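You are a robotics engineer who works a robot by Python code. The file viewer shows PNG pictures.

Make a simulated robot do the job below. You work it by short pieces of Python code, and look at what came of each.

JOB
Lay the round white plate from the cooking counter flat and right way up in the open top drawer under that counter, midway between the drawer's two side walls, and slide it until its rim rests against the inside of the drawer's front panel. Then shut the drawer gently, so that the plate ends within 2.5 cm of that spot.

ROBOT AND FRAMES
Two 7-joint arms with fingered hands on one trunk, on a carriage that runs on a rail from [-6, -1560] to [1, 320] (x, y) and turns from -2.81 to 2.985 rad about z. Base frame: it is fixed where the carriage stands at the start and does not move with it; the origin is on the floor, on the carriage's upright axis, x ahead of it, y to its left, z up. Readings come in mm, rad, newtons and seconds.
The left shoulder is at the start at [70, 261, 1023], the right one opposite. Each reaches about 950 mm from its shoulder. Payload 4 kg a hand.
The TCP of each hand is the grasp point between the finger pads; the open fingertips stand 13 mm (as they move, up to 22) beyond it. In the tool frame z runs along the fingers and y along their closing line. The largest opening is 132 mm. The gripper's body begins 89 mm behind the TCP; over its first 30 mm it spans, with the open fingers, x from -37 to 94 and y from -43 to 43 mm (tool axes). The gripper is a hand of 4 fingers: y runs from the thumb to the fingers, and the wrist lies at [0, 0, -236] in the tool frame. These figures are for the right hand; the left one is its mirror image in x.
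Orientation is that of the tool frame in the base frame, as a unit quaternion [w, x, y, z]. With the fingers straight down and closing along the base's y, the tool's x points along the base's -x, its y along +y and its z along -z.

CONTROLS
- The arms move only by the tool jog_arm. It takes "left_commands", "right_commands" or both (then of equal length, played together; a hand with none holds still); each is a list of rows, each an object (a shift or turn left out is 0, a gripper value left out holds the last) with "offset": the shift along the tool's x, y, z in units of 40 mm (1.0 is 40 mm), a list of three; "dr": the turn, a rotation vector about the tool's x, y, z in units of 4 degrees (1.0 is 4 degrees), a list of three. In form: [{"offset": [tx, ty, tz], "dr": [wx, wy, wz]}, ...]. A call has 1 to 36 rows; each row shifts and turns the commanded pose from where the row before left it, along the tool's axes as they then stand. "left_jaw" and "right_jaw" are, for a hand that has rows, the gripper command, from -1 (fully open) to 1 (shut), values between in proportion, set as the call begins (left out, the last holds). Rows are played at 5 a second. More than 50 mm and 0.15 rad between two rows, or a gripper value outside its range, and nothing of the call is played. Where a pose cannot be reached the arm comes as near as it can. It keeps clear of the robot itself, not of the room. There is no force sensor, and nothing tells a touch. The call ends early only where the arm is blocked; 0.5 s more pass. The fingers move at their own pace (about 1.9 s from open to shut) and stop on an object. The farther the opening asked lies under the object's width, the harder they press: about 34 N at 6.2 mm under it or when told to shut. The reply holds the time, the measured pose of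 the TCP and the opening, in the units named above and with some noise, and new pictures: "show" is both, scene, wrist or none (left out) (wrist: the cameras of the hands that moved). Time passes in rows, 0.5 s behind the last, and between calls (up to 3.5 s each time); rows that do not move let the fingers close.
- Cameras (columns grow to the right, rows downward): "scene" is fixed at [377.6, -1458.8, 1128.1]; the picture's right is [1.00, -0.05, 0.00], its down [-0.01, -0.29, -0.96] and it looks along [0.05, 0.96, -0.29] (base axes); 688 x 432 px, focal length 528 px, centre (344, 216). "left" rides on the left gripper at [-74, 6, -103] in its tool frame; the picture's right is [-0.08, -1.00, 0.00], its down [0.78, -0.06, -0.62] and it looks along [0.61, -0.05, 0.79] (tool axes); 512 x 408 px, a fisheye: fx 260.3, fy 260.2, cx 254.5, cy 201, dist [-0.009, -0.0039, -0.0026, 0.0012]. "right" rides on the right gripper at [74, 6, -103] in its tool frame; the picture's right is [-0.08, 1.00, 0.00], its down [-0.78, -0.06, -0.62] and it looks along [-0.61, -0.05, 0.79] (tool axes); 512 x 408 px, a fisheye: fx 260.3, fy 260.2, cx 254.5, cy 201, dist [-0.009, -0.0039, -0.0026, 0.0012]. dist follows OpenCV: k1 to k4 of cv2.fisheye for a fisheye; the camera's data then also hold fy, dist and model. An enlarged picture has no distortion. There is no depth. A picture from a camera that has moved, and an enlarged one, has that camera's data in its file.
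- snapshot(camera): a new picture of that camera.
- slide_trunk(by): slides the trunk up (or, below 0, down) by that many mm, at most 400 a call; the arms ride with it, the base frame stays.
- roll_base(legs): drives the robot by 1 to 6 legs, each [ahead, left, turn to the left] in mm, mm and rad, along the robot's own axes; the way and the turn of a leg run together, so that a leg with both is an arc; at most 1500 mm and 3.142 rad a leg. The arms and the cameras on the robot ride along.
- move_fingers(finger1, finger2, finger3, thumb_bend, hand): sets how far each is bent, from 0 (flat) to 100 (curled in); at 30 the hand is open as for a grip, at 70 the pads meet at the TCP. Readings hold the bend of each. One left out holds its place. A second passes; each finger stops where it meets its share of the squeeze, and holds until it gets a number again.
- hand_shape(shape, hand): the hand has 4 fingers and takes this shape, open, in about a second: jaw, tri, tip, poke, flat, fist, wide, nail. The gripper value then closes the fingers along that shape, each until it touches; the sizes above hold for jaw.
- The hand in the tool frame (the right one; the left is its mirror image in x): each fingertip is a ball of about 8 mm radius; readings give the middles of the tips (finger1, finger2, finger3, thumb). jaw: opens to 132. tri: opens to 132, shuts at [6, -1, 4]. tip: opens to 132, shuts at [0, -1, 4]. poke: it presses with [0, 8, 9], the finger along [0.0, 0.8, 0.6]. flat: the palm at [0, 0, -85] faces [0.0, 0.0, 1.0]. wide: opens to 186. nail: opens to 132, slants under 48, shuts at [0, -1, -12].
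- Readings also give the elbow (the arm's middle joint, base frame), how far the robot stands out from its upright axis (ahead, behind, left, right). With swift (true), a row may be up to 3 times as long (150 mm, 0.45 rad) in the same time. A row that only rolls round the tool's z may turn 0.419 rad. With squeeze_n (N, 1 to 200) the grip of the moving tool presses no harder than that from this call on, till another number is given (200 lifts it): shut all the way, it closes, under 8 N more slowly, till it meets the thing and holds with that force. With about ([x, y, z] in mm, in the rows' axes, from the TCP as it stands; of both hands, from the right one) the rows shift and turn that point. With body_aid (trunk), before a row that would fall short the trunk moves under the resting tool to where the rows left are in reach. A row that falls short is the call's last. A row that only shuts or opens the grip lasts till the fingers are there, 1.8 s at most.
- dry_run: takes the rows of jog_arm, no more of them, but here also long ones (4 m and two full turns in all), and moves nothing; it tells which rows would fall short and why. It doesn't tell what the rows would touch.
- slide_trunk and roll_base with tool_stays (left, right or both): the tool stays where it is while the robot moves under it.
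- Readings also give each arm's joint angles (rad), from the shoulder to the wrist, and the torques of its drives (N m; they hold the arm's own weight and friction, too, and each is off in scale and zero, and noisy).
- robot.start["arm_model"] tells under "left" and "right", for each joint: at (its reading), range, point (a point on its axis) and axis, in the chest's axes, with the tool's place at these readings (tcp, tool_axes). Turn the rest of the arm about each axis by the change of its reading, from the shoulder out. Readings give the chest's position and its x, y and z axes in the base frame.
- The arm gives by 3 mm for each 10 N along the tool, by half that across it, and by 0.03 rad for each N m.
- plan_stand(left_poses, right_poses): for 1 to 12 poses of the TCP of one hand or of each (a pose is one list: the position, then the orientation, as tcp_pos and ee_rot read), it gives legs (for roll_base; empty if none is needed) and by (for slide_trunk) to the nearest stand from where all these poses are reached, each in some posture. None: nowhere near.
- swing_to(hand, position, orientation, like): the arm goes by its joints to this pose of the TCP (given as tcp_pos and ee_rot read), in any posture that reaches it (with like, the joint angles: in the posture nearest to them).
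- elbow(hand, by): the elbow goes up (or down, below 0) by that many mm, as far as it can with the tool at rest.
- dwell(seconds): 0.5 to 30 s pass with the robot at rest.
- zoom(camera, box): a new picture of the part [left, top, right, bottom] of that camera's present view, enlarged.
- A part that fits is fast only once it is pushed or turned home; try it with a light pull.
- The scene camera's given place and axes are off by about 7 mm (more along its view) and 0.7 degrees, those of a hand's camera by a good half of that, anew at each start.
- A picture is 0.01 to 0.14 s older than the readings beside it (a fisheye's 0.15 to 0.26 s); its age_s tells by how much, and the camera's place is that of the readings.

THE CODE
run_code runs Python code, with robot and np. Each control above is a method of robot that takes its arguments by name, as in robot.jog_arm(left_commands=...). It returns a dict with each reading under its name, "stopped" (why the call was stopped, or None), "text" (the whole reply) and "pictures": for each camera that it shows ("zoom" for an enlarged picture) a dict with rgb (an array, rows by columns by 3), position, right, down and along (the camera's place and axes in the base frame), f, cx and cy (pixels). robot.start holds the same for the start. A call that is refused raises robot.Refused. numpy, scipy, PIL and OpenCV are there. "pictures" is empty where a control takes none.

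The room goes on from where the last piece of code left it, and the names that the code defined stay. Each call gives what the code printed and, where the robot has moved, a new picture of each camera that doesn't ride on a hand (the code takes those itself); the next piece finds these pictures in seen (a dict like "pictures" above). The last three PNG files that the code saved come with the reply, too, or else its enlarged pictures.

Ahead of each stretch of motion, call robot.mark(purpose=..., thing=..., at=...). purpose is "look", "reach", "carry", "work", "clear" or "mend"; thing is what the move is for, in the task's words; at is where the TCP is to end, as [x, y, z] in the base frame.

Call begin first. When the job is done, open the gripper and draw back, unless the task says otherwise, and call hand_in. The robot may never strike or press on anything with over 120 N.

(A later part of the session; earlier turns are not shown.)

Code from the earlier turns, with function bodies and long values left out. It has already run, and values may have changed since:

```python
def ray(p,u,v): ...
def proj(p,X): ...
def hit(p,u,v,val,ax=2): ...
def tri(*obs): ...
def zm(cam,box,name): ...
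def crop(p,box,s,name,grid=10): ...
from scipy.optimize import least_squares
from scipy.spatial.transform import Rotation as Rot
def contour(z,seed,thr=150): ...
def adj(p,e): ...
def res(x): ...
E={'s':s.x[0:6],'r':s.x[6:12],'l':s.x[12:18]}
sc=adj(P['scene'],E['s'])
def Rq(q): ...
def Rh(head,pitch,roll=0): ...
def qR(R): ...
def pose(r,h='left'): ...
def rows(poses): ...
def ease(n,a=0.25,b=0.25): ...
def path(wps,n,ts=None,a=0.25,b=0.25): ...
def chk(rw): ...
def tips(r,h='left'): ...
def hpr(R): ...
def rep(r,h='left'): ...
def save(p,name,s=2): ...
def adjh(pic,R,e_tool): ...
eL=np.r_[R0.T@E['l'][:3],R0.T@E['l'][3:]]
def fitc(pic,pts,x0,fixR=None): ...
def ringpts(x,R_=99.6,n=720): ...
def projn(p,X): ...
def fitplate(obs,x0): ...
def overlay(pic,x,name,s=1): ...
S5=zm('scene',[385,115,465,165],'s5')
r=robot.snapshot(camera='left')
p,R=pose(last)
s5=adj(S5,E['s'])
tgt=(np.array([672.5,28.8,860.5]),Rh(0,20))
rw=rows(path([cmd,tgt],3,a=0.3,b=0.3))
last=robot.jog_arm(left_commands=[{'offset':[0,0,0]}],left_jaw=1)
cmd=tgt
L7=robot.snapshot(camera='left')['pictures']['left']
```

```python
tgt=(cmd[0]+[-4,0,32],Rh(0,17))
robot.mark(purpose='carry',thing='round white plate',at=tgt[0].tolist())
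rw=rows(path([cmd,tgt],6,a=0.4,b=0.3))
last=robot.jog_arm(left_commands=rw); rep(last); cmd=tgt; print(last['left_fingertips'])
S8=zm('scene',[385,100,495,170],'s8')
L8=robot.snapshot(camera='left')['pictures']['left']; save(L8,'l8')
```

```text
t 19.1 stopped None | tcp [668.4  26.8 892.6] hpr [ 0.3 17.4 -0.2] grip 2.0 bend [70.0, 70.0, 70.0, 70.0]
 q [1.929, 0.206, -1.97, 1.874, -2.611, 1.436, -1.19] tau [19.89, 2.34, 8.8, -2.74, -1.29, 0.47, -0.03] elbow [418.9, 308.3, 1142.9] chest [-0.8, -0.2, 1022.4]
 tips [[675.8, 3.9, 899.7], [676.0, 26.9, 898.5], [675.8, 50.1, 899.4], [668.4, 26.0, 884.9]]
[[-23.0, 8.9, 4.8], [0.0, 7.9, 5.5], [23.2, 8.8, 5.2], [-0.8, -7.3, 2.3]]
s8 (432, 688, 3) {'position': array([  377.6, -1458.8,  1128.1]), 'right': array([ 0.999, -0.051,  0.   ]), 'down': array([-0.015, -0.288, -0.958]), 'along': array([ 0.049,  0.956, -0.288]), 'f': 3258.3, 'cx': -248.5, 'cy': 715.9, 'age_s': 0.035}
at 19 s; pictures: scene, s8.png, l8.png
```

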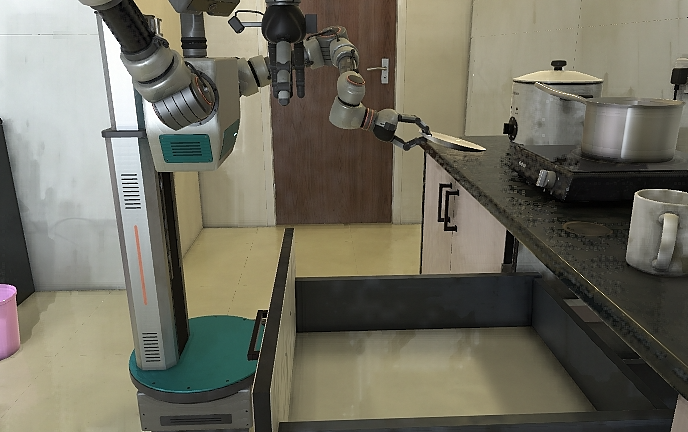

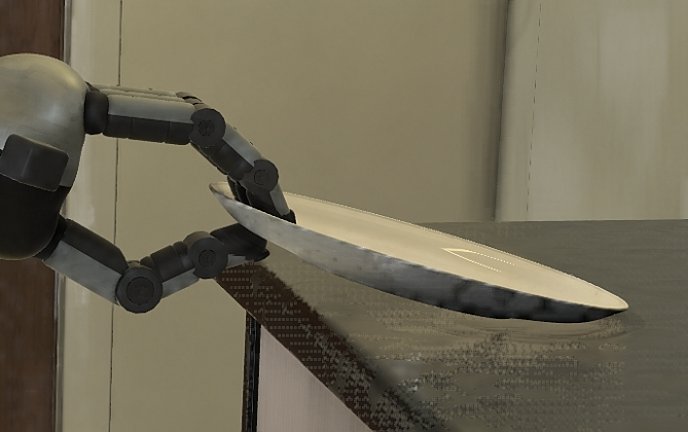

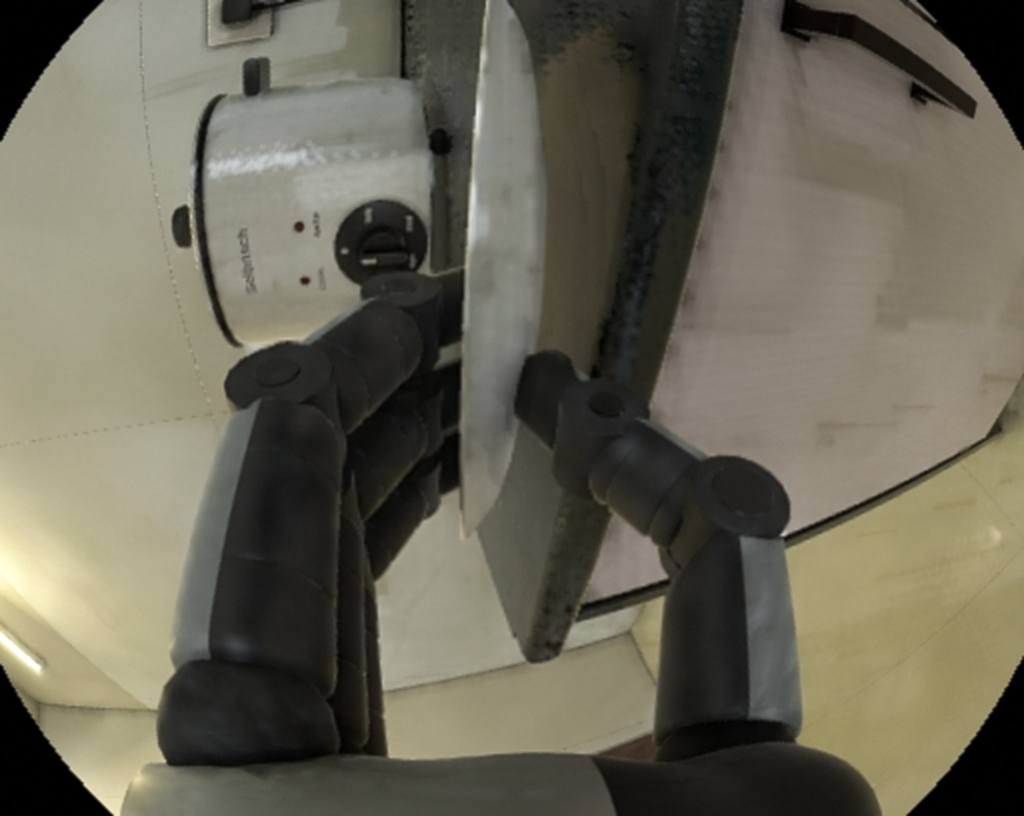

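```python
s8=adj(S8,E['s']); l8=adjh(L8,pose(last)[1],eL)
xp=fitplate([(s8,[(210,185),(225,197),(300,226),(400,260),(500,288),(580,305),(622,310),(628,304),(600,287),(540,265),(460,237),(380,215),(300,195)],1),(l8,np.array([(488,5),(477,90),(469,200),(464,320),(462,450),(464,535)])/2,1.5)],[748,28,880,0,0.27])
overlay(s8,xp,'o1')
for pt in [5,0,-5]:
    tgt=(np.array([650,15,945.]),Rh(-10,pt))
    rw=rows(path([cmd,tgt],8,a=0.3,b=0.3))
    print(pt,robot.dry_run(left_commands=rw)['text'])
```

```text
plate [749.   33.7 881.1] tilt about x,y (deg) [ 0.  15.3] rms 0.7
5 every row is in reach
left fingertips at the last pose, as now bent (base frame): [[652.0, -9.0, 954.0], [656.0, 13.0, 953.0], [660.0, 36.0, 954.0], [652.0, 14.0, 938.0]]
0 every row is in reach
left fingertips at the last pose, as now bent (base frame): [[651.0, -9.0, 954.0], [655.0, 13.0, 953.0], [659.0, 36.0, 954.0], [652.0, 14.0, 938.0]]
-5 every row is in reach
left fingertips at the last pose, as now bent (base frame): [[650.0, -9.0, 955.0], [654.0, 14.0, 954.0], [658.0, 36.0, 955.0], [653.0, 14.0, 938.0]]
at 19 s; pictures: scene, o1.png
```

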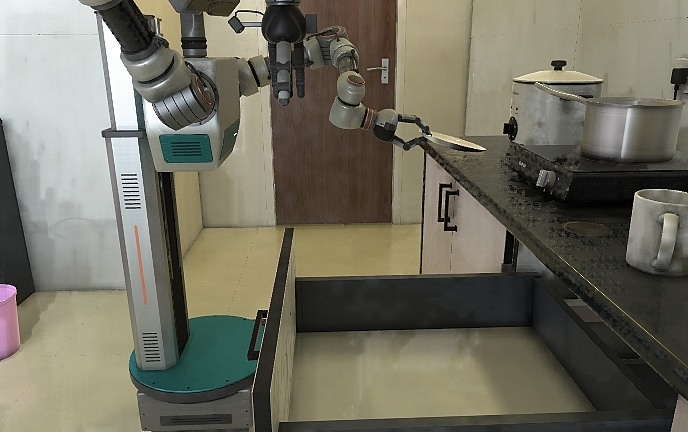

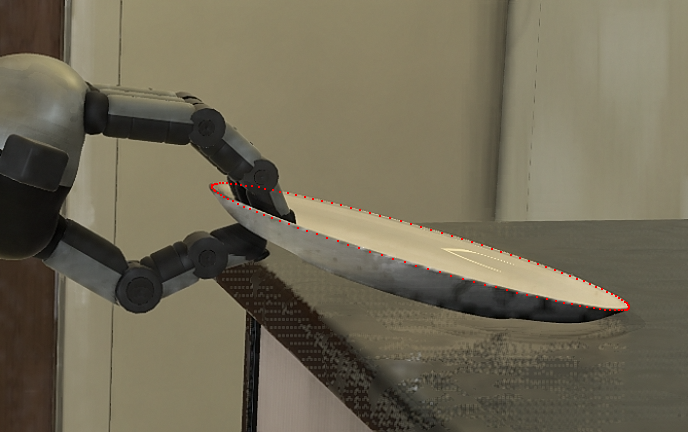

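```python
tgt=(np.array([667,28.8,928.]),Rh(0,-1))
robot.mark(purpose='carry',thing='round white plate',at=tgt[0].tolist())
rw=rows(path([cmd,(cmd[0]+[0,0,10],Rh(0,6)),tgt],9,ts=[0,.5,1],a=0.3,b=0.3))
last=robot.jog_arm(left_commands=rw); rep(last); cmd=tgt; print(last['left_fingertips'])
S9=zm('scene',[385,95,495,165],'s9')
L9=robot.snapshot(camera='left')['pictures']['left']; save(L9,'l9')
```

```text
t 21.4 stopped None | tcp [668.4  28.3 928.2] hpr [ 0.1 -1.  -0. ] grip 2.4 bend [69.0, 70.0, 69.0, 70.0]
 q [1.979, 0.101, -2.121, 1.936, -2.861, 1.639, -0.981] tau [20.82, 1.75, 7.96, -3.28, -1.84, 1.06, -0.07] elbow [420.9, 272.9, 1157.2] chest [-0.7, -0.2, 1022.1]
 tips [[674.4, 5.3, 937.6], [674.3, 29.3, 936.7], [674.9, 52.1, 938.9], [669.8, 28.4, 922.2]]
[[-23.0, 9.3, 6.1], [1.0, 8.4, 6.1], [23.8, 10.6, 6.7], [0.1, -6.0, 1.3]]
s9 (432, 688, 3) {'position': array([  377.6, -1458.8,  1128.1]), 'right': array([ 0.999, -0.051,  0.   ]), 'down': array([-0.015, -0.288, -0.958]), 'along': array([ 0.049,  0.956, -0.288]), 'f': 3258.3, 'cx': -248.5, 'cy': 746.7, 'age_s': 0.052}
at 21 s; pictures: scene, s9.png, l9.png
```

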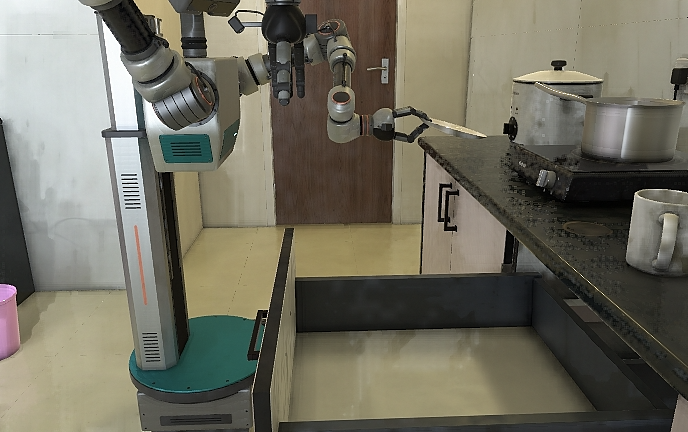

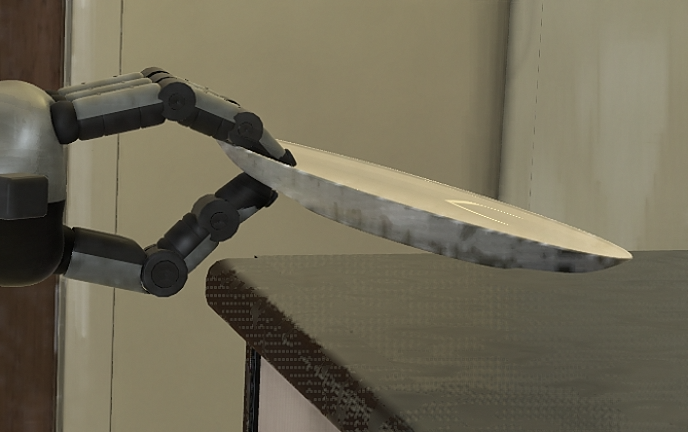

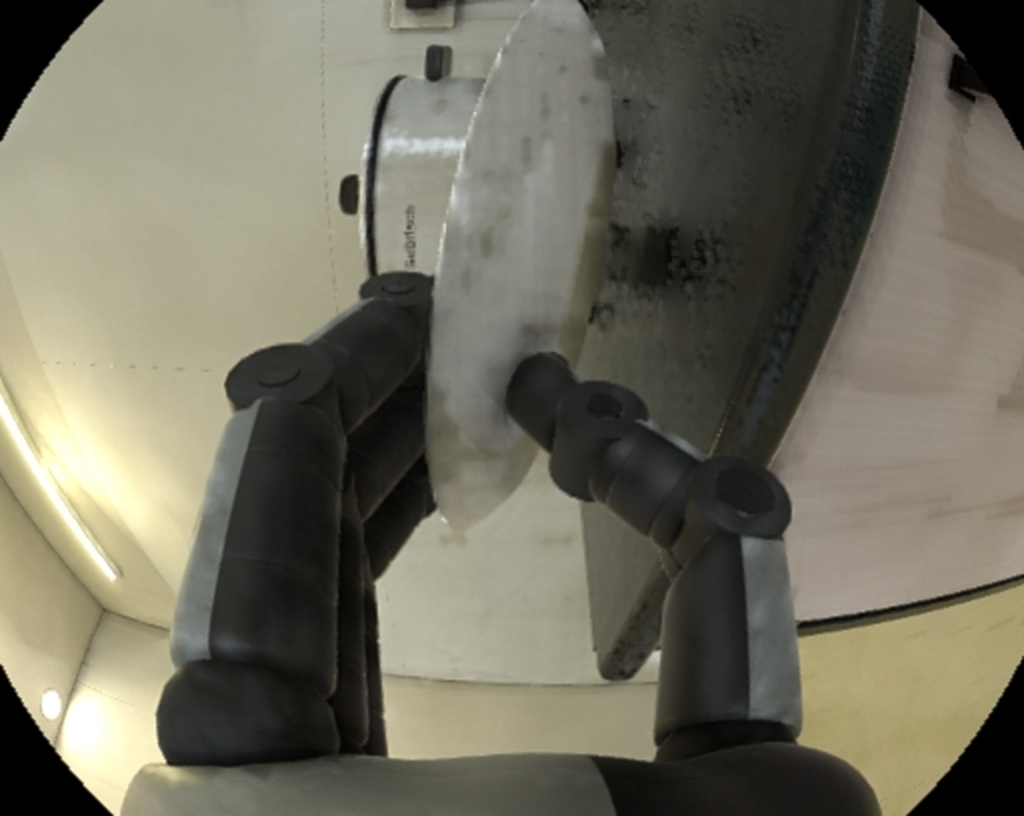

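```python
s9=adj(S9,E['s']); l9=adjh(L9,pose(last)[1],eL)
xp=fitplate([(s9,[(219,141),(240,148),(300,171),(400,202),(500,232),(580,252),(625,259),(632,255),(600,238),(540,214),(460,187),(380,164),(300,144)],1),(l9,np.array([(530,8),(492,70),(462,150),(442,240),(430,340),(426,430),(433,490),(445,520)])/2,1.5)],[748,28,918,0,0.27])
overlay(s9,xp,'o1')
last=robot.dwell(seconds=1.5); rep(last); print(last['left_fingertips'])
S10=zm('scene',[385,95,495,165],'s10')
def edgecol(z,u): 
    col=z['rgb'][:,u,0].astype(float); return np.where(col>175)[0]
for u in [400,500,600]: print(edgecol(S9,u)[[0,-1]],edgecol(S10,u)[[0,-1]])
```

```text
plate [746.7  28.3 920.2] tilt about x,y (deg) [ 0.7 15.8] rms 0.84
t 22.9 stopped None | tcp [668.4  28.3 928.1] hpr [ 0.1 -0.9 -0.1] grip 2.2 bend [69.0, 70.0, 69.0, 70.0]
 q [1.979, 0.101, -2.121, 1.934, -2.859, 1.639, -0.981] tau [20.45, 2.15, 6.82, -3.62, -1.8, 1.03, 0.08] elbow [420.9, 272.9, 1157.2] chest [-0.7, -0.2, 1022.1]
 tips [[674.4, 5.3, 937.5], [674.2, 28.2, 935.6], [674.7, 51.5, 937.7], [669.8, 28.4, 922.1]]
[[-23.0, 9.3, 6.1], [-0.1, 7.4, 5.9], [23.2, 9.5, 6.5], [0.1, -6.0, 1.3]]
s10 (432, 688, 3) {'position': array([  377.6, -1458.8,  1128.1]), 'right': array([ 0.999, -0.051,  0.   ]), 'down': array([-0.015, -0.288, -0.958]), 'along': array([ 0.049,  0.956, -0.288]), 'f': 3258.3, 'cx': -248.5, 'cy': 746.7, 'age_s': 0.019}
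[171 202] [174 202]
[203 231] [203 231]
[238 254] [238 254]
at 23 s; pictures: scene, o1.png, s10.png
```

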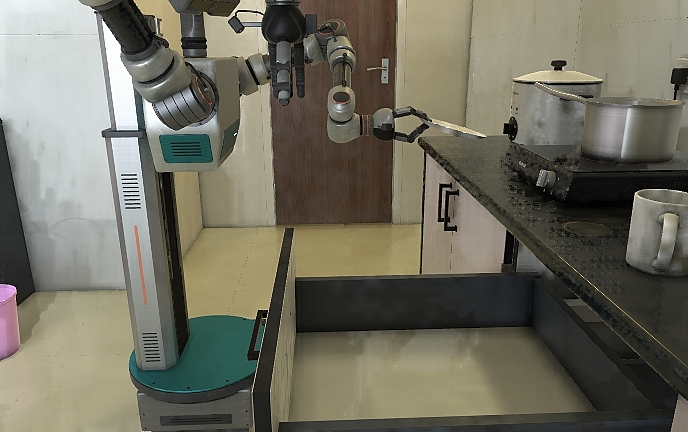

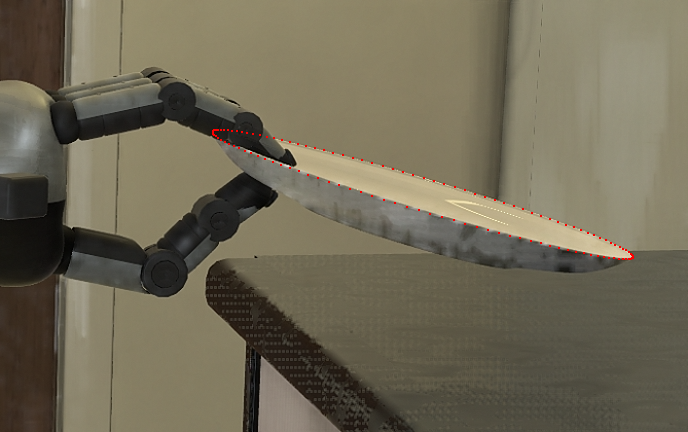

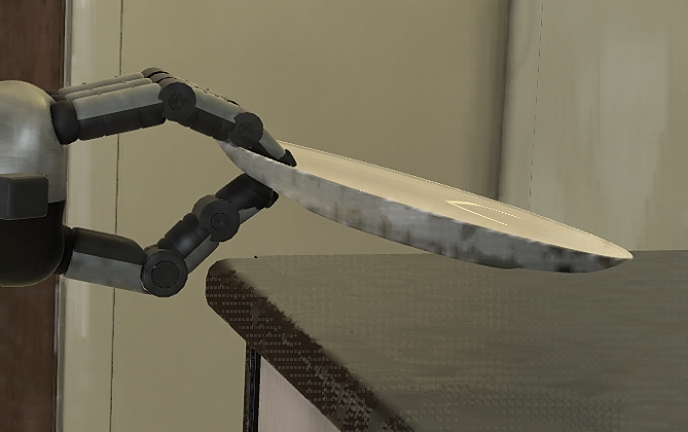

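```python
prof=np.array([(0,-19.5),(50,-19.5),(61,-17.7),(70,-15.7),(77.5,-13.7),(84,-11.7),(87.4,-9.7),(93,-5.7),(99.6,-0.7)])
PIV=np.array([-74.2,-12.]); PIVT=np.array([0,0.7,3.6])
FLOOR=627.
def lay(tau,cx,cy,head,floor=None):
    # pivot of the pinch when the plate, tilted by tau, rests with its far side on the floor
    floor=floor or FLOOR
    t=np.radians(tau); d=prof-PIV
    hor=d[:,0]*np.cos(t)+d[:,1]*np.sin(t); dep=d[:,0]*np.sin(t)-d[:,1]*np.cos(t)
    i=np.argmax(dep); arc=np.r_[0,np.cumsum(np.linalg.norm(np.diff(prof,axis=0),axis=1))]
    u=np.array([np.cos(np.radians(head)),np.sin(np.radians(head)),0])
    return np.array([cx,cy,floor+dep[i]])+u*(arc[i]-hor[i])
def tcp_from_piv(pv,R): return pv-R@PIVT
SPH=[((0,-45,-42),12),((0,-24,-14),11),((0,-8,3),10),((0,0,-112),47),((0,0,-165),33),((0,0,-205),42),((0,0,-236),48),((-78,6,-103),24)]
BOX={'farwall':([320,-586,615],[776,-566,731]),'nearwall':([320,-982,615],[776,-960,731]),'front':([302,-1020,609],[321,-523,812]),'counter':([694,-1500,823],[1300,290,851]),'floor':([320,-982,600],[776,-566,FLOOR]),'back':([758,-982,615],[778,-566,731])}
def clear(poses,S=SPH):
    best={}
    for p,R in poses:
        for c,r_ in S:
            X=p+R@np.array(c,float)
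            for k,(lo,hi) in BOX.items():
                d=np.linalg.norm(np.maximum(0,np.maximum(np.array(lo)-X,X-np.array(hi))))-r_
                if k not in best or d<best[k][0]: best[k]=(round(float(d),1),c)
    return best
CX,CY,HD=555,-772,-50
LP=[]
for tau,pt in [(37,20),(30,26),(22,33),(14,40),(7,47)]:
    R=Rh(HD,pt); LP.append((tcp_from_piv(lay(tau,CX,CY,HD),R),R)); print(tau,pt,LP[-1][0].round(1),clear(LP[-1:]))
top=(np.r_[LP[0][0][:2]+[-8,0],935],Rh(HD,2))
desc=[top,(LP[0][0]+[-4,0,90],Rh(HD,10)),LP[0]]
print(clear(path(desc,20)))
YB=-720
sh=lambda P_:[(p+[0,-YB,0],R) for p,R in P_]
rw=rows([cmd]+sh(desc+LP[1:]))
print(robot.dry_run(left_commands=rw)['text'])
```

```text
37 20 [ 526.  -737.4  723.2] {'farwall': (20.4, (0, 0, -205)), 'nearwall': (212.6, (0, -8, 3)), 'front': (14.4, (0, 0, -236)), 'counter': (189.9, (0, -8, 3)), 'floor': (56.2, (0, -45, -42)), 'back': (222.0, (0, -8, 3))}
30 26 [ 519.2 -729.3  706.8] {'farwall': (23.5, (0, 0, -165)), 'nearwall': (221.3, (0, -8, 3)), 'front': (13.8, (0, 0, -236)), 'counter': (201.8, (0, 0, -112)), 'floor': (45.8, (0, -45, -42)), 'back': (229.4, (0, -8, 3))}
22 33 [ 513.  -722.   687.4] {'farwall': (19.4, (0, 0, -112)), 'nearwall': (228.1, (-78, 6, -103)), 'front': (16.9, (0, 0, -236)), 'counter': (205.6, (0, 0, -112)), 'floor': (33.5, (0, -45, -42)), 'back': (236.1, (0, -8, 3))}
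14 40 [ 508.8 -716.9  667.3] {'farwall': (18.7, (0, 0, -112)), 'nearwall': (226.5, (-78, 6, -103)), 'front': (23.9, (0, 0, -236)), 'counter': (207.5, (0, 0, -112)), 'floor': (19.9, (0, -24, -14)), 'back': (241.0, (0, -8, 3))}
7 47 [ 506.6 -714.3  651.7] {'farwall': (22.8, (0, 0, -112)), 'nearwall': (222.0, (-78, 6, -103)), 'front': (35.0, (0, 0, -236)), 'counter': (205.8, (0, 0, -112)), 'floor': (7.1, (0, -8, 3)), 'back': (243.9, (0, -8, 3))}
{'farwall': (20.4, (0, 0, -205)), 'nearwall': (212.4, (0, -8, 3)), 'front': (10.7, (0, 0, -236)), 'counter': (161.6, (0, -8, 3)), 'floor': (56.2, (0, -45, -42)), 'back': (222.0, (0, -8, 3))}
left hand would fall short: row 1, 2, 3, 4, 5, 6, 7 (row 1: the arm would meet the robot's body; short by 97.0 mm and 0.541 rad; another posture of the arm reaches the last pose; with body_aid the robot looks for a place from which the rows are in reach)
left fingertips at the last pose, as now bent (base frame): [[496.0, -18.0, 654.0], [513.0, -3.0, 653.0], [531.0, 12.0, 654.0], [504.0, 8.0, 647.0]]
at 23 s; pictures: scene
```

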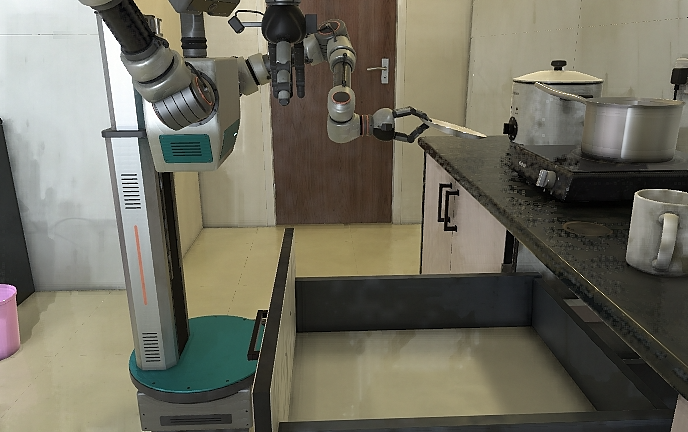

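```python
AM=robot.start['arm_model']
def fk(q,h='left'):
    m=AM[h]; Rr=np.eye(3); t=np.zeros(3); pts=[]
    for i in range(7):
        a=np.array(m['axis'][i]); a/=np.linalg.norm(a); c=np.array(m['point'][i])
        pts.append(Rr@c+t)
        Ri=Rot.from_rotvec(a*(q[i]-m['at'][i])).as_matrix()
        t=Rr@(c-Ri@c)+t; Rr=Rr@Ri
    return Rr@np.array(m['tcp'])+t,Rr@np.array(m['tool_axes']).T,np.array(pts)
q=np.array(last['left_joint angles']); pf,Rf,pts=fk(q); print(pf+last['chest position'],hpr(Rf),pts[3]+last['chest position'])
def ik(p,R,chest,q0,h='left',elbz=None,lim=False):
    def f(q):
        a,b,pts=fk(q,h)
        r=[(a+chest-p),300*Rot.from_matrix(b@R.T).as_rotvec(),0.3*(q-q0)]
        if elbz is not None: r.append([pts[3][2]+chest[2]-elbz])
        return np.concatenate(r)
    rg=np.array(AM[h]['range'])
    o=least_squares(f,np.clip(q0,rg[:,0]+1e-3,rg[:,1]-1e-3) if lim else q0,bounds=(rg[:,0],rg[:,1]) if lim else (-np.inf,np.inf))
    return o.x,np.linalg.norm(o.fun[:6]),fk(o.x,h)[2][3]+chest
print(np.array(AM['left']['range']).T)
for nm,(p_,R_),yb in [('now',cmd,0),('top',top,-720),('touch',LP[0],-720),('flat',LP[-1],-720),('top',top,-560),('touch',LP[0],-560),('flat',LP[-1],-560)]:
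    print(nm,yb); qq=q.copy()
    for ez in [1200,1150,1100,1050,1000,950,900,850]:
        qq,e,el=ik(p_,R_,np.array([0,yb,1022.]),qq,elbz=ez)
        print('  ',qq.round(2),round(e,1),el.round(0))
```

```text
[666.799  28.302 927.981] [ 0.16  -0.947  0.071] [ 418.494  271.821 1155.245]
[[-1.152 -0.401 -2.566  0.035 -2.862 -2.007 -3.002]
 [ 2.967  2.566  2.566  2.513  2.862  2.007  3.002]]
now 0
   [ 2.13 -0.06 -2.3   1.91 -2.71  1.57 -0.75] 0.0 [ 396.  216. 1200.]
   [ 1.96  0.12 -2.1   1.94 -2.88  1.64 -1.  ] 0.0 [ 421.  278. 1150.]
   [ 1.81  0.23 -1.93  1.97 -3.01  1.68 -1.2 ] 0.0 [ 431.  317. 1100.]
   [ 1.66  0.3  -1.77  1.99 -3.13  1.68 -1.38] 0.0 [ 434.  342. 1050.]
   [ 1.51  0.35 -1.61  2.01 -3.23  1.67 -1.54] 0.0 [ 430.  359. 1000.]
   [ 1.36  0.37 -1.44  2.03 -3.33  1.64 -1.7 ] 0.0 [421. 367. 950.]
   [ 1.2   0.37 -1.28  2.05 -3.41  1.59 -1.86] 0.0 [407. 367. 900.]
   [ 1.04  0.34 -1.11  2.07 -3.49  1.52 -2.02] 0.0 [387. 358. 850.]
top -720
   [ 2.16  0.41 -2.29  2.47 -3.49  1.1  -0.8 ] 0.0 [ 374. -333. 1200.]
   [ 2.02  0.55 -2.12  2.46 -3.42  0.99 -1.01] 0.0 [ 376. -287. 1150.]
   [ 1.86  0.65 -1.94  2.44 -3.34  0.89 -1.22] 0.0 [ 374. -256. 1100.]
   [ 1.68  0.73 -1.74  2.42 -3.23  0.82 -1.43] 0.0 [ 368. -235. 1050.]
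   [ 1.49  0.77 -1.54  2.4  -3.11  0.76 -1.65] 0.0 [ 359. -223. 1000.]
   [ 1.29  0.78 -1.32  2.37 -2.98  0.72 -1.88] 0.0 [ 348. -220.  950.]
   [ 1.09  0.75 -1.11  2.34 -2.85  0.69 -2.13] 0.0 [ 334. -224.  900.]
   [ 0.9   0.7  -0.92  2.32 -2.71  0.7  -2.39] 0.0 [ 317. -238.  850.]
touch -720
   [ 2.11 -0.28 -2.77  2.26 -3.49  1.26 -0.25] 27.3 [ 391. -571. 1178.]
   [ 2.01 -0.28 -2.81  2.23 -3.52  1.34 -0.27] 3.1 [ 403. -573. 1148.]
   [ 1.85  0.19 -2.48  2.23 -3.53  1.06 -0.79] 0.0 [ 432. -406. 1100.]
   [ 1.71  0.4  -2.28  2.21 -3.46  0.9  -1.08] 0.0 [ 422. -336. 1050.]
   [ 1.55  0.54 -2.07  2.19 -3.36  0.79 -1.35] 0.0 [ 403. -291. 1000.]
   [ 1.37  0.64 -1.85  2.17 -3.23  0.7  -1.63] 0.0 [ 379. -262.  950.]
   [ 1.17  0.69 -1.61  2.14 -3.08  0.64 -1.93] 0.0 [ 351. -245.  900.]
   [ 0.95  0.71 -1.36  2.1  -2.9   0.6  -2.25] 0.0 [ 319. -240.  850.]
flat -720
   [ 2.13 -0.32 -2.75  2.17 -3.33  0.73 -0.27] 17.9 [ 382. -588. 1183.]
   [ 1.99 -0.07 -2.6   2.11 -3.14  0.67 -0.72] 0.0 [ 419. -500. 1150.]
   [ 1.84  0.22 -2.37  2.04 -2.83  0.6  -1.32] 0.0 [ 431. -400. 1100.]
   [ 1.7   0.38 -2.19  2.01 -2.64  0.62 -1.71] 0.0 [ 425. -344. 1050.]
   [ 1.55  0.5  -2.01  1.99 -2.52  0.68 -2.01] 0.0 [ 410. -306. 1000.]
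   [ 1.37  0.58 -1.81  1.97 -2.45  0.75 -2.24] 0.0 [ 391. -281.  950.]
   [ 1.18  0.62 -1.6   1.97 -2.42  0.83 -2.44] 0.0 [ 367. -267.  900.]
   [ 0.98  0.63 -1.36  1.97 -2.41  0.92 -2.63] 0.0 [ 339. -264.  850.]
top -560
   [ 2.11 -0.03 -2.1   2.15 -3.21  1.17 -0.8 ] 0.0 [ 396. -338. 1200.]
   [ 1.95  0.09 -1.96  2.15 -3.2   1.12 -1.04] 0.0 [ 421. -294. 1150.]
   [ 1.8   0.17 -1.82  2.15 -3.19  1.07 -1.25] 0.0 [ 434. -264. 1100.]
   [ 1.66  0.23 -1.69  2.14 -3.16  1.03 -1.44] 0.0 [ 439. -244. 1050.]
   [ 1.51  0.27 -1.56  2.14 -3.13  1.   -1.63] 0.0 [ 437. -231. 1000.]
   [ 1.36  0.28 -1.42  2.13 -3.1   0.97 -1.82] 0.0 [ 429. -225.  950.]
   [ 1.21  0.28 -1.28  2.12 -3.05  0.94 -2.02] 0.0 [ 416. -225.  900.]
   [ 1.05  0.25 -1.14  2.11 -3.    0.92 -2.23] 0.0 [ 395. -234.  850.]
touch -560
   [ 2.18 -0.59 -2.56  1.96 -3.15  1.04 -0.19] 30.6 [ 330. -522. 1172.]
   [ 2.09 -0.62 -2.62  1.92 -3.17  1.12 -0.2 ] 6.1 [ 339. -528. 1145.]
   [ 1.85 -0.23 -2.36  1.91 -3.22  1.04 -0.74] 0.0 [ 419. -407. 1100.]
   [ 1.69 -0.05 -2.18  1.91 -3.21  0.97 -1.05] 0.0 [ 440. -342. 1050.]
   [ 1.55  0.08 -2.02  1.91 -3.18  0.92 -1.31] 0.0 [ 443. -298. 1000.]
   [ 1.4   0.17 -1.86  1.9  -3.15  0.88 -1.55] 0.0 [ 435. -267.  950.]
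   [ 1.24  0.23 -1.69  1.89 -3.1   0.84 -1.79] 0.0 [ 419. -245.  900.]
   [ 1.08  0.26 -1.51  1.88 -3.05  0.82 -2.03] 0.0 [ 395. -233.  850.]
flat -560
   [ 2.2  -0.62 -2.57  1.84 -2.99  0.5  -0.28] 25.1 [ 323. -528. 1174.]
   [ 2.12 -0.64 -2.61  1.8  -3.01  0.54 -0.28] 0.3 [ 331. -534. 1150.]
   [ 1.85 -0.22 -2.31  1.71 -2.56  0.57 -1.28] 0.0 [ 421. -401. 1100.]
   [ 1.69 -0.06 -2.14  1.69 -2.46  0.66 -1.63] 0.0 [ 440. -347. 1050.]
   [ 1.55  0.05 -1.98  1.69 -2.44  0.75 -1.87] 0.0 [ 443. -309. 1000.]
   [ 1.4   0.12 -1.82  1.69 -2.44  0.84 -2.07] 0.0 [ 437. -283.  950.]
   [ 1.24  0.17 -1.65  1.7  -2.47  0.93 -2.25] 0.0 [ 422. -266.  900.]
   [ 1.08  0.2  -1.47  1.7  -2.51  1.02 -2.42] 0.0 [ 399. -257.  850.]
at 23 s; pictures: none, as the robot has not moved
```

```python
def to_chest(p,R,yb,dz=0,turn=0):
    M=Rot.from_rotvec([0,0,turn]).as_matrix()
    return M.T@(p-np.array([0,yb,dz])),M.T@R
rg=np.array(AM['left']['range'])
def scan(p_,R_,yb,dz,turn):
    pp,RR=to_chest(p_,R_,yb,dz,turn); qq=q.copy(); out=[]
    for ez in [1150,1100,1050,1000,950,900]:
        qq,e,el=ik(pp,RR,np.array([0,0,1022.]),qq,elbz=ez)
        m=np.minimum(qq-rg[:,0],rg[:,1]-qq)
        out.append(f'{m.min():5.2f}/{m.argmin()+1}' if e<2 else '   x   ')
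    return ' '.join(out)
for yb,dz,turn in [(-450,0,0),(-380,0,0),(-450,-120,0),(-560,-120,0),(-560,-200,0),(-450,0,-0.3),(-450,-120,-0.3),(-560,-200,-0.3)]:
    print(yb,dz,turn)
    for nm,(p_,R_) in [('top',top),('touch',LP[0]),('flat',LP[-1])]:
        print('   ',nm.ljust(6),scan(p_,R_,yb,dz,turn))
```

```text
-450 0 0
    top    -0.24/5 -0.26/5 -0.27/5 -0.27/5 -0.27/5 -0.27/5
    touch     x    -0.16/5 -0.19/5 -0.20/5 -0.21/5 -0.21/5
    flat      x    -0.17/2  0.04/2  0.15/2  0.23/2  0.28/2
-380 0 0
    top    -0.16/5 -0.21/5 -0.25/5 -0.28/5 -0.30/5 -0.31/5
    touch     x       x    -0.16/2 -0.12/5 -0.16/5 -0.19/5
    flat      x       x    -0.21/2 -0.06/2  0.03/2  0.08/2
-450 -120 0
    top     0.03/5  0.03/5  0.02/5  0.00/5 -0.01/5 -0.04/5
    touch   0.06/5  0.07/5  0.08/5  0.07/5  0.06/5  0.04/5
    flat    0.09/2  0.19/2  0.25/2  0.28/2  0.30/2  0.29/2
-560 -120 0
    top     0.03/5  0.07/5  0.09/5  0.11/5  0.12/5  0.13/5
    touch  -0.07/5 -0.02/5  0.02/5  0.05/5  0.08/5  0.10/5
    flat    0.39/2  0.48/2  0.54/2  0.58/2  0.59/5  0.52/5
-560 -200 0
    top     0.29/5  0.31/5  0.30/5  0.29/5  0.26/5  0.22/5
    touch   0.21/5  0.25/5  0.27/5  0.28/5  0.28/5  0.26/5
    flat    0.52/2  0.57/2  0.59/2  0.59/2  0.56/7  0.44/7
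-450 0 -0.3
    top    -0.20/5 -0.23/5 -0.26/5 -0.28/5 -0.30/5 -0.31/5
    touch     x    -0.15/5 -0.20/5 -0.23/5 -0.26/5 -0.28/5
    flat      x     0.22/3  0.39/2  0.40/5  0.35/5  0.30/5
-450 -120 -0.3
    top     0.06/5  0.04/5  0.01/5 -0.01/5 -0.04/5 -0.08/5
    touch   0.06/5  0.05/5  0.03/5  0.01/5 -0.01/5 -0.04/5
    flat    0.44/2  0.53/2  0.59/2  0.56/5  0.49/5  0.40/5
-560 -200 -0.3
    top     0.29/4  0.29/4  0.29/4  0.28/4  0.26/5  0.20/5
    touch   0.20/5  0.22/5  0.23/5  0.23/5  0.23/5  0.21/5
    flat    0.45/4  0.45/4  0.44/4  0.44/4  0.43/4  0.42/4
at 23 s; pictures: none, as the robot has not moved
```

```python
CX,CY,HD=570,-772,-50
LP=[]
for tau,pt in [(37,20),(30,26),(22,33),(14,40),(7,47)]:
    R=Rh(HD,pt); LP.append((tcp_from_piv(lay(tau,CX,CY,HD),R),R))
top=(np.r_[LP[0][0][:2]+[-10,0],880],Rh(HD,4))
pushA=(np.array([609,-772,649.]),Rh(0,90)); pushB=(np.array([450,-772,649.]),Rh(0,90))
print('chest front',hit(sc,221,125,-130,1),hit(sc,240,110,130,1),hit(sc,215,170,-110,1))
for yb,dz in [(-620,-200),(-680,-200),(-650,-230)]:
    print(yb,dz)
    for nm,(p_,R_) in [('top',top),('touch',LP[0]),('flat',LP[-1]),('pushA',pushA),('pushB',pushB)]:
        print('   ',nm.ljust(6),scan(p_,R_,yb,dz,0))
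    seq=[top,(LP[0][0]+[-5,0,70],Rh(HD,12))]+LP+[(LP[-1][0]+[-20,25,0],Rh(HD,65)),(np.array([540,-750,700.]),Rh(-25,80)),pushA,pushB]
    rw=rows([cmd]+[to_chest(p_,R_,yb,dz) for p_,R_ in seq])
    print(robot.dry_run(left_commands=rw)['text'])
```

```text
chest front [ 126.843 -130.     953.417] [137.69  130.    962.824] [  98.876 -110.     835.74 ]
-620 -200
    top     0.21/5  0.26/5  0.30/5  0.32/5  0.34/5  0.33/5
    touch   0.19/5  0.26/5  0.31/5  0.34/5  0.36/5  0.36/5
    flat    0.64/4  0.64/4  0.63/4  0.58/7  0.49/7  0.39/7
    pushA  -0.29/3  0.05/2  0.08/2  0.01/2 -0.64/5    x   
    pushB   0.24/2  0.26/2  0.26/2  0.16/6 -0.03/6 -0.22/6
left hand would fall short: row 1, 8, 9, 10, 11 (row 1: joint 5 at its end (1 is at the shoulder); short by 104.0 mm and 0.384 rad; another posture of the arm reaches the last pose; with body_aid the robot looks for a place from which the rows are in reach)
left fingertips at the last pose, as now bent (base frame): [[459.0, -176.0, 843.0], [458.0, -153.0, 843.0], [459.0, -130.0, 843.0], [444.0, -153.0, 848.0]]
-680 -200
    top     0.23/5  0.31/4  0.32/4  0.33/4  0.34/4  0.34/4
    touch   0.17/5  0.28/5  0.36/5  0.37/4  0.38/4  0.38/4
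    flat    0.54/4  0.53/4  0.53/4  0.51/7  0.43/7  0.34/7
    pushA   0.21/2  0.28/2  0.29/2  0.13/6 -0.06/6    x   
    pushB   0.41/2  0.43/2  0.33/6  0.16/6 -0.01/6 -0.21/6
left hand would fall short: row 1, 2, 3, 4, 5, 6, 7, 9, 10, 11 (row 1: the arm would meet the robot's body; short by 117.0 mm and 0.454 rad; another posture of the arm reaches the last pose; with body_aid the robot looks for a place from which the rows are in reach)
left fingertips at the last pose, as now bent (base frame): [[459.0, -116.0, 843.0], [458.0, -93.0, 843.0], [459.0, -70.0, 843.0], [444.0, -93.0, 848.0]]
-650 -230
    top     0.35/5  0.40/4  0.40/4  0.40/4  0.40/4  0.37/7
    touch   0.33/5  0.40/5  0.42/4  0.43/4  0.43/4  0.43/4
    flat    0.59/4  0.59/4  0.59/7  0.51/7  0.43/7  0.33/7
    pushA   0.12/2  0.18/2  0.17/2  0.01/6 -0.42/5    x   
    pushB   0.34/2  0.35/2  0.24/6  0.06/6 -0.13/6 -0.34/6
left hand would fall short: row 8, 9, 10, 11 (row 8: the arm would meet the robot's body; short by 16.0 mm and 0.157 rad; another posture of the arm reaches the last pose; with body_aid the robot looks for a place from which the rows are in reach)
left fingertips at the last pose, as now bent (base frame): [[459.0, -146.0, 873.0], [458.0, -123.0, 873.0], [459.0, -100.0, 873.0], [444.0, -123.0, 878.0]]
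at 23 s; pictures: scene
```

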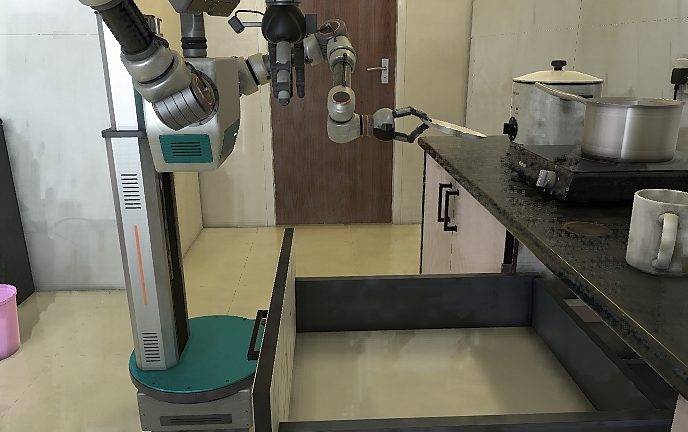

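```python
def track(poses,q0,h='left'):
    qq=np.array(q0,float); out=[]
    for p_,R_ in poses:
        qq,e,el=ik(p_,R_,np.array([0,0,1022.]),qq,h,lim=True); out.append((qq.copy(),e,el))
    return out
def dense(wps,n=8):
    o=[]
    for a_,b_ in zip(wps[:-1],wps[1:]): o+=path([a_,b_],n,a=0,b=0)[1:]
    return o
for yb,dz in [(-650,-230),(-640,-200)]:
    seq=[top,(LP[0][0]+[-5,0,70],Rh(HD,12))]+LP+[(LP[-1][0]+[-20,25,0],Rh(HD,65)),(np.array([540,-750,700.]),Rh(-25,80)),pushA,pushB]
    w=[to_chest(p_,R_,yb,dz) for p_,R_ in seq]
    print(yb,dz,'min-norm')
    for qq,e,el in track(dense([cmd]+w),q)[7::8]: print('  ',qq.round(2),round(e,1),el.round(0))
    for ez in [1080]:
        q1,e,el=ik(*w[0],np.array([0,0,1022.]),q,elbz=ez); print(' from elbow',ez,q1.round(2))
        for qq,e,el in track(dense(w),q1)[7::8]: print('  ',qq.round(2),round(e,1),el.round(0))
        for u in np.linspace(0,1,6):
            a_,b_,_=fk(q+(q1-q)*u); print('   swing',(a_+[0,0,1022]).round(0),hpr(b_).round(1))
```

```text
-650 -230 min-norm
   [ 2.46  0.39 -1.96  2.19 -2.84  0.67 -1.01] 0.0 [ 304.  377. 1290.]
   [ 2.37  0.33 -2.03  2.2  -2.86  0.68 -1.03] 0.0 [ 333.  356. 1270.]
   [ 2.31  0.26 -2.11  2.17 -2.83  0.64 -1.05] 0.0 [ 352.  330. 1258.]
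   [ 2.38  0.21 -2.17  2.15 -2.73  0.55 -1.05] 0.0 [ 338.  314. 1277.]
   [ 2.46  0.13 -2.25  2.11 -2.63  0.42 -1.05] 0.0 [ 321.  286. 1298.]
   [ 2.53  0.02 -2.34  2.06 -2.53  0.28 -1.04] 0.0 [ 303.  247. 1314.]
   [ 2.6  -0.12 -2.43  1.99 -2.47  0.1  -0.99] 0.0 [ 279.  197. 1326.]
   [ 2.79 -0.36 -2.57  1.91 -2.63 -0.35 -0.64] 0.0 [ 214.  113. 1334.]
   [ 2.75 -0.4  -2.57  1.58 -2.86 -0.77  0.07] 57.6 [ 223.  100. 1323.]
   [ 2.55 -0.4  -2.57  1.44 -2.86 -0.81  0.51] 118.6 [ 278.  100. 1287.]
   [ 2.76 -0.4  -2.43  1.72 -2.86 -0.79  0.62] 70.2 [ 216.   97. 1325.]
 from elbow 1080 [ 1.71  0.53 -1.22  2.12 -2.44  0.86 -2.03]
   [ 1.64  0.53 -1.32  2.13 -2.45  0.86 -2.06] 0.0 [ 406.  423. 1053.]
   [ 1.6   0.51 -1.41  2.09 -2.41  0.85 -2.11] 0.0 [ 410.  417. 1038.]
   [ 1.64  0.51 -1.45  2.07 -2.29  0.88 -2.16] 0.0 [ 409.  417. 1050.]
   [ 1.68  0.5  -1.49  2.04 -2.15  0.91 -2.23] 0.0 [ 410.  412. 1060.]
   [ 1.7   0.48 -1.53  1.99 -2.03  0.95 -2.31] 0.0 [ 413.  404. 1067.]
   [ 1.71  0.44 -1.56  1.93 -1.91  1.   -2.39] 0.0 [ 417.  391. 1072.]
   [ 1.78  0.38 -1.57  1.8  -1.6   1.23 -2.55] 0.0 [ 421.  369. 1095.]
   [ 1.88  0.03 -1.59  1.25 -1.4   1.53 -2.35] 0.0 [ 426.  239. 1134.]
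   [ 1.76 -0.22 -1.68  0.65 -1.34  1.63 -2.28] 0.0 [ 421.  151. 1087.]
   [ 1.82 -0.05 -1.62  1.36 -1.32  1.56 -1.74] 0.0 [ 430.  210. 1110.]
   swing [667.  29. 928.] [ 0.2 -0.9  0.1]
   swing [646. -11. 921.] [-7.4  9.4  0.6]
   swing [621. -49. 938.] [-17.8  15.3  -0.7]
   swing [592. -78. 978.] [-29.7  16.1  -2.5]
   swing [ 563.  -92. 1038.] [-40.8  11.9  -2.8]
   swing [ 531.  -87. 1110.] [-50.   4.  -0.]
-640 -200 min-norm
   [ 1.96  0.51 -1.54  2.16 -2.65  0.79 -1.63] 0.0 [ 386.  414. 1152.]
   [ 1.88  0.48 -1.64  2.16 -2.66  0.79 -1.65] 0.0 [ 399.  404. 1126.]
   [ 1.85  0.43 -1.74  2.11 -2.62  0.76 -1.7 ] 0.0 [ 409.  389. 1114.]
   [ 1.92  0.42 -1.8   2.08 -2.47  0.72 -1.75] 0.0 [ 405.  384. 1134.]
   [ 1.98  0.38 -1.88  2.04 -2.3   0.68 -1.83] 0.0 [ 401.  373. 1156.]
   [ 2.04  0.34 -1.96  1.98 -2.11  0.63 -1.94] 0.0 [ 398.  357. 1173.]
   [ 2.07  0.29 -2.03  1.91 -1.87  0.6  -2.12] 0.0 [ 398.  340. 1184.]
   [ 2.07  0.28 -2.01  1.8  -1.4   0.83 -2.54] 0.0 [ 398.  335. 1185.]
   [ 2.08 -0.04 -1.99  1.28 -1.06  1.22 -2.41] 0.0 [ 400.  218. 1193.]
   [ 1.86 -0.27 -2.11  0.67 -0.91  1.44 -2.33] 0.0 [ 412.  136. 1108.]
   [ 2.06 -0.14 -2.02  1.38 -0.96  1.22 -1.85] 0.0 [ 399.  183. 1182.]
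 from elbow 1080 [ 1.72  0.51 -1.3   2.14 -2.56  0.85 -1.91]
   [ 1.65  0.5  -1.41  2.14 -2.57  0.85 -1.94] 0.0 [ 410.  414. 1053.]
   [ 1.61  0.48 -1.51  2.09 -2.53  0.83 -1.99] 0.0 [ 415.  405. 1039.]
   [ 1.66  0.48 -1.55  2.07 -2.4   0.84 -2.05] 0.0 [ 414.  404. 1054.]
   [ 1.7   0.46 -1.6   2.04 -2.25  0.85 -2.12] 0.0 [ 415.  399. 1067.]
   [ 1.73  0.44 -1.64  1.98 -2.1   0.87 -2.21] 0.0 [ 417.  390. 1076.]
   [ 1.75  0.4  -1.67  1.92 -1.96  0.91 -2.3 ] 0.0 [ 420.  377. 1082.]
   [ 1.8   0.34 -1.69  1.79 -1.61  1.13 -2.52] 0.0 [ 422.  357. 1102.]
   [ 1.88  0.   -1.69  1.25 -1.36  1.44 -2.34] 0.0 [ 426.  230. 1133.]
   [ 1.74 -0.24 -1.76  0.63 -1.28  1.57 -2.28] 0.0 [ 420.  141. 1077.]
   [ 1.82 -0.08 -1.71  1.35 -1.29  1.47 -1.74] 0.0 [ 428.  199. 1110.]
   swing [667.  29. 928.] [ 0.2 -0.9  0.1]
   swing [647. -12. 919.] [-8.   8.5  0.4]
   swing [621. -49. 932.] [-18.4  13.9  -0.9]
   swing [593. -79. 966.] [-29.9  14.6  -2.5]
   swing [ 563.  -96. 1017.] [-40.7  11.   -2.6]
   swing [ 531.  -97. 1080.] [-50.   4.  -0.]
at 23 s; pictures: none, as the robot has not moved
```

```python
CX,CY,HD=568,-772,-53
YB,DZ=-650,-215
def mkLP(CX,CY,HD,floor=None):
    return [(tcp_from_piv(lay(tau,CX,CY,HD,floor),Rh(HD,pt)),Rh(HD,pt)) for tau,pt in [(37,20),(30,26),(22,33),(14,40),(7,47)]]
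LP=mkLP(CX,CY,HD)
top=(np.r_[LP[0][0][:2]+[-7,0],865],Rh(HD,6))
print(top[0],clear(path([top,(LP[0][0]+[-3,0,60],Rh(HD,14))]+LP,40)))
carry=to_chest(*top,YB,DZ)
w=[cmd,(np.array([655,15,990.]),Rh(-8,3)),(np.array([590,-50,1060.]),Rh(-32,6)),carry]
ps=path(w,20,a=0.3,b=0.3); rw=rows(ps); print(chk(rw))
for qq,e,el in track(ps,q)[::4]: print('  ',qq.round(2),round(e,1),el.round(0))
print(robot.dry_run(left_commands=rw)['text'])
seq=[(LP[0][0]+[-3,0,60],Rh(HD,14))]+LP+[(LP[-1][0]+[-20,25,0],Rh(HD,65)),(np.array([540,-750,700.]),Rh(-25,80)),pushA,pushB]
print(robot.dry_run(left_commands=rows(w+[to_chest(p_,R_,YB,DZ) for p_,R_ in seq]))['text'])
```

```text
[ 533.804 -735.909  865.   ] {'farwall': (13.3, (0, 0, -112)), 'nearwall': (213.8, (0, -8, 3)), 'front': (34.8, (0, 0, -236)), 'counter': (147.4, (0, -8, 3)), 'floor': (7.1, (0, -8, 3)), 'back': (207.1, (0, -8, 3))}
(np.float64(21.710148280865106), np.float64(0.07171999004975584))
   [ 1.98  0.1  -2.12  1.94 -2.86  1.64 -0.98] 0.0 [ 419.  273. 1155.]
   [ 2.06  0.16 -2.09  1.98 -2.82  1.54 -1.02] 0.0 [ 406.  292. 1182.]
   [ 2.21  0.27 -2.01  2.07 -2.74  1.27 -1.11] 0.0 [ 372.  333. 1230.]
   [ 2.31  0.35 -1.95  2.13 -2.71  0.97 -1.16] 0.0 [ 344.  360. 1256.]
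   [ 2.33  0.43 -1.91  2.17 -2.79  0.71 -1.17] 0.0 [ 333.  389. 1255.]
   [ 2.31  0.46 -1.9   2.18 -2.83  0.61 -1.17] 0.0 [ 333.  399. 1249.]
every row is in reach
left fingertips at the last pose, as now bent (base frame): [[520.0, -106.0, 1089.0], [538.0, -92.0, 1088.0], [556.0, -78.0, 1089.0], [534.0, -87.0, 1074.0]]
left hand would fall short: row 11, 12, 13 (row 11: the arm would meet the robot's body; short by 87.0 mm and 0.559 rad; another posture of the arm reaches the last pose; with body_aid the robot looks for a place from which the rows are in reach)
left fingertips at the last pose, as now bent (base frame): [[459.0, -146.0, 858.0], [458.0, -123.0, 858.0], [459.0, -100.0, 858.0], [444.0, -123.0, 863.0]]
at 23 s; pictures: scene
```

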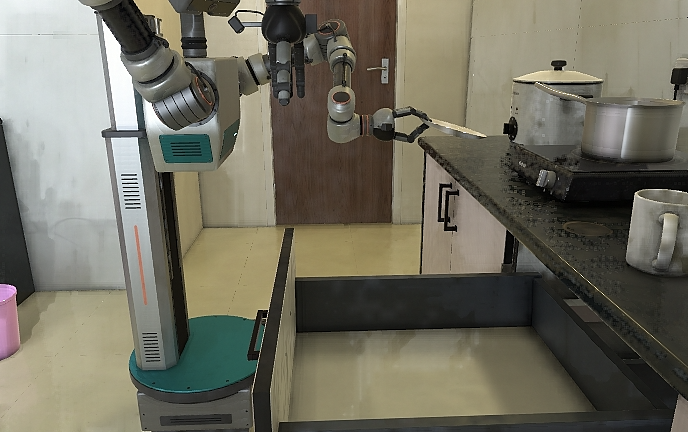

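```python
robot.mark(purpose='carry',thing='round white plate',at=(top[0]+[0,0,-DZ]).tolist())
last=robot.jog_arm(left_commands=rw); rep(last); print(last['left_fingertips'])
ok=np.linalg.norm(pose(last)[0]-carry[0])<8 and last['left_grip_width']>1.0 and last['stopped'] is None
if ok:
    last=robot.roll_base(legs=[[0,YB,0]]); rep(last); print(last['text'])
    L11=robot.snapshot(camera='left')['pictures']['left']; save(L11,'l11')
    R11=robot.snapshot(camera='right')['pictures']['right']; save(R11,'r11')
```

```text
t 27.1 stopped None | tcp [ 533.4  -85.4 1082.3] hpr [-52.8   6.1   0.3] grip 1.5 bend [70.0, 70.0, 69.0, 70.0]
 q [2.206, 0.503, -1.785, 2.161, -2.714, 0.621, -1.379] tau [17.17, 0.53, 9.76, -5.67, -1.44, 0.3, -0.01] elbow [348.6, 412.6, 1220.3] chest [-0.8, -0.2, 1022.4]
 tips [[519.3, -104.8, 1089.6], [537.0, -89.4, 1090.3], [556.4, -77.4, 1091.2], [533.8, -86.4, 1075.2]]
[[-22.9, 8.1, 6.1], [0.5, 8.5, 4.5], [23.2, 9.5, 6.5], [-0.3, -6.9, 1.8]]
t 30.9 stopped None | tcp [ 529.5 -746.6 1081.5] hpr [-53.3   5.9  -0.3] grip 1.5 bend [70.0, 70.0, 69.0, 70.0]
 q [2.201, 0.503, -1.782, 2.159, -2.716, 0.621, -1.374] tau [16.94, 0.38, 8.58, -5.41, -1.32, 0.37, -0.02] elbow [352.0, -245.2, 1217.2] chest [-2.0, -655.3, 1021.9]
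 tips [[515.3, -765.8, 1089.0], [533.1, -750.6, 1089.5], [552.6, -738.7, 1090.2], [530.5, -747.8, 1073.5]]
t: 30.9
left_tcp_pos: [529.5, -746.6, 1081.5]
left_ee_rot: [0.636, 0.704, 0.235, 0.209]
left_grip_width: 1.5
left_shape: jaw
left_bend: [70.0, 70.0, 69.0, 70.0]
left_fingertips: [[-22.9, 8.1, 6.1], [0.5, 8.5, 4.5], [23.2, 9.5, 6.5], [0.1, -7.8, 2.4]]
left_joint angles: [2.201, 0.503, -1.782, 2.159, -2.716, 0.621, -1.374]
left_joint torques: [16.94, 0.38, 8.58, -5.41, -1.32, 0.37, -0.02]
left_elbow: [352.0, -245.2, 1217.2]
right_tcp_pos: [306.2, -1141.3, 1052.1]
right_ee_rot: [0.0, 0.005, 1.0, -0.002]
right_grip_width: 132.0
right_shape: jaw
right_bend: [30.0, 30.0, 30.0, 30.0]
right_fingertips: [[23.9, 73.7, 4.6], [-0.6, 74.3, 5.0], [-22.5, 74.4, 4.4], [-0.6, -74.9, 4.0]]
right_joint angles: [0.417, 2.489, -0.403, 1.916, -0.738, 1.471, 1.482]
right_joint torques: [3.03, 10.38, 5.25, -6.04, 0.76, 0.14, 0.16]
right_elbow: [-27.7, -1153.5, 1297.7]
trunk travel left (down, up): [-500.0, 440.0]
robot x, y, heading: [-2.2, -656.1, -0.006]
stands out: [569.0, 219.0, 1187.0, 1115.0]
chest position: [-2.0, -655.3, 1021.9]
chest axes: [[1.0, -0.01, 0.0001], [0.01, 0.9999, -0.0011], [-0.0001, 0.0011, 1.0]]
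at 31 s; pictures: scene, l11.png, r11.png
```

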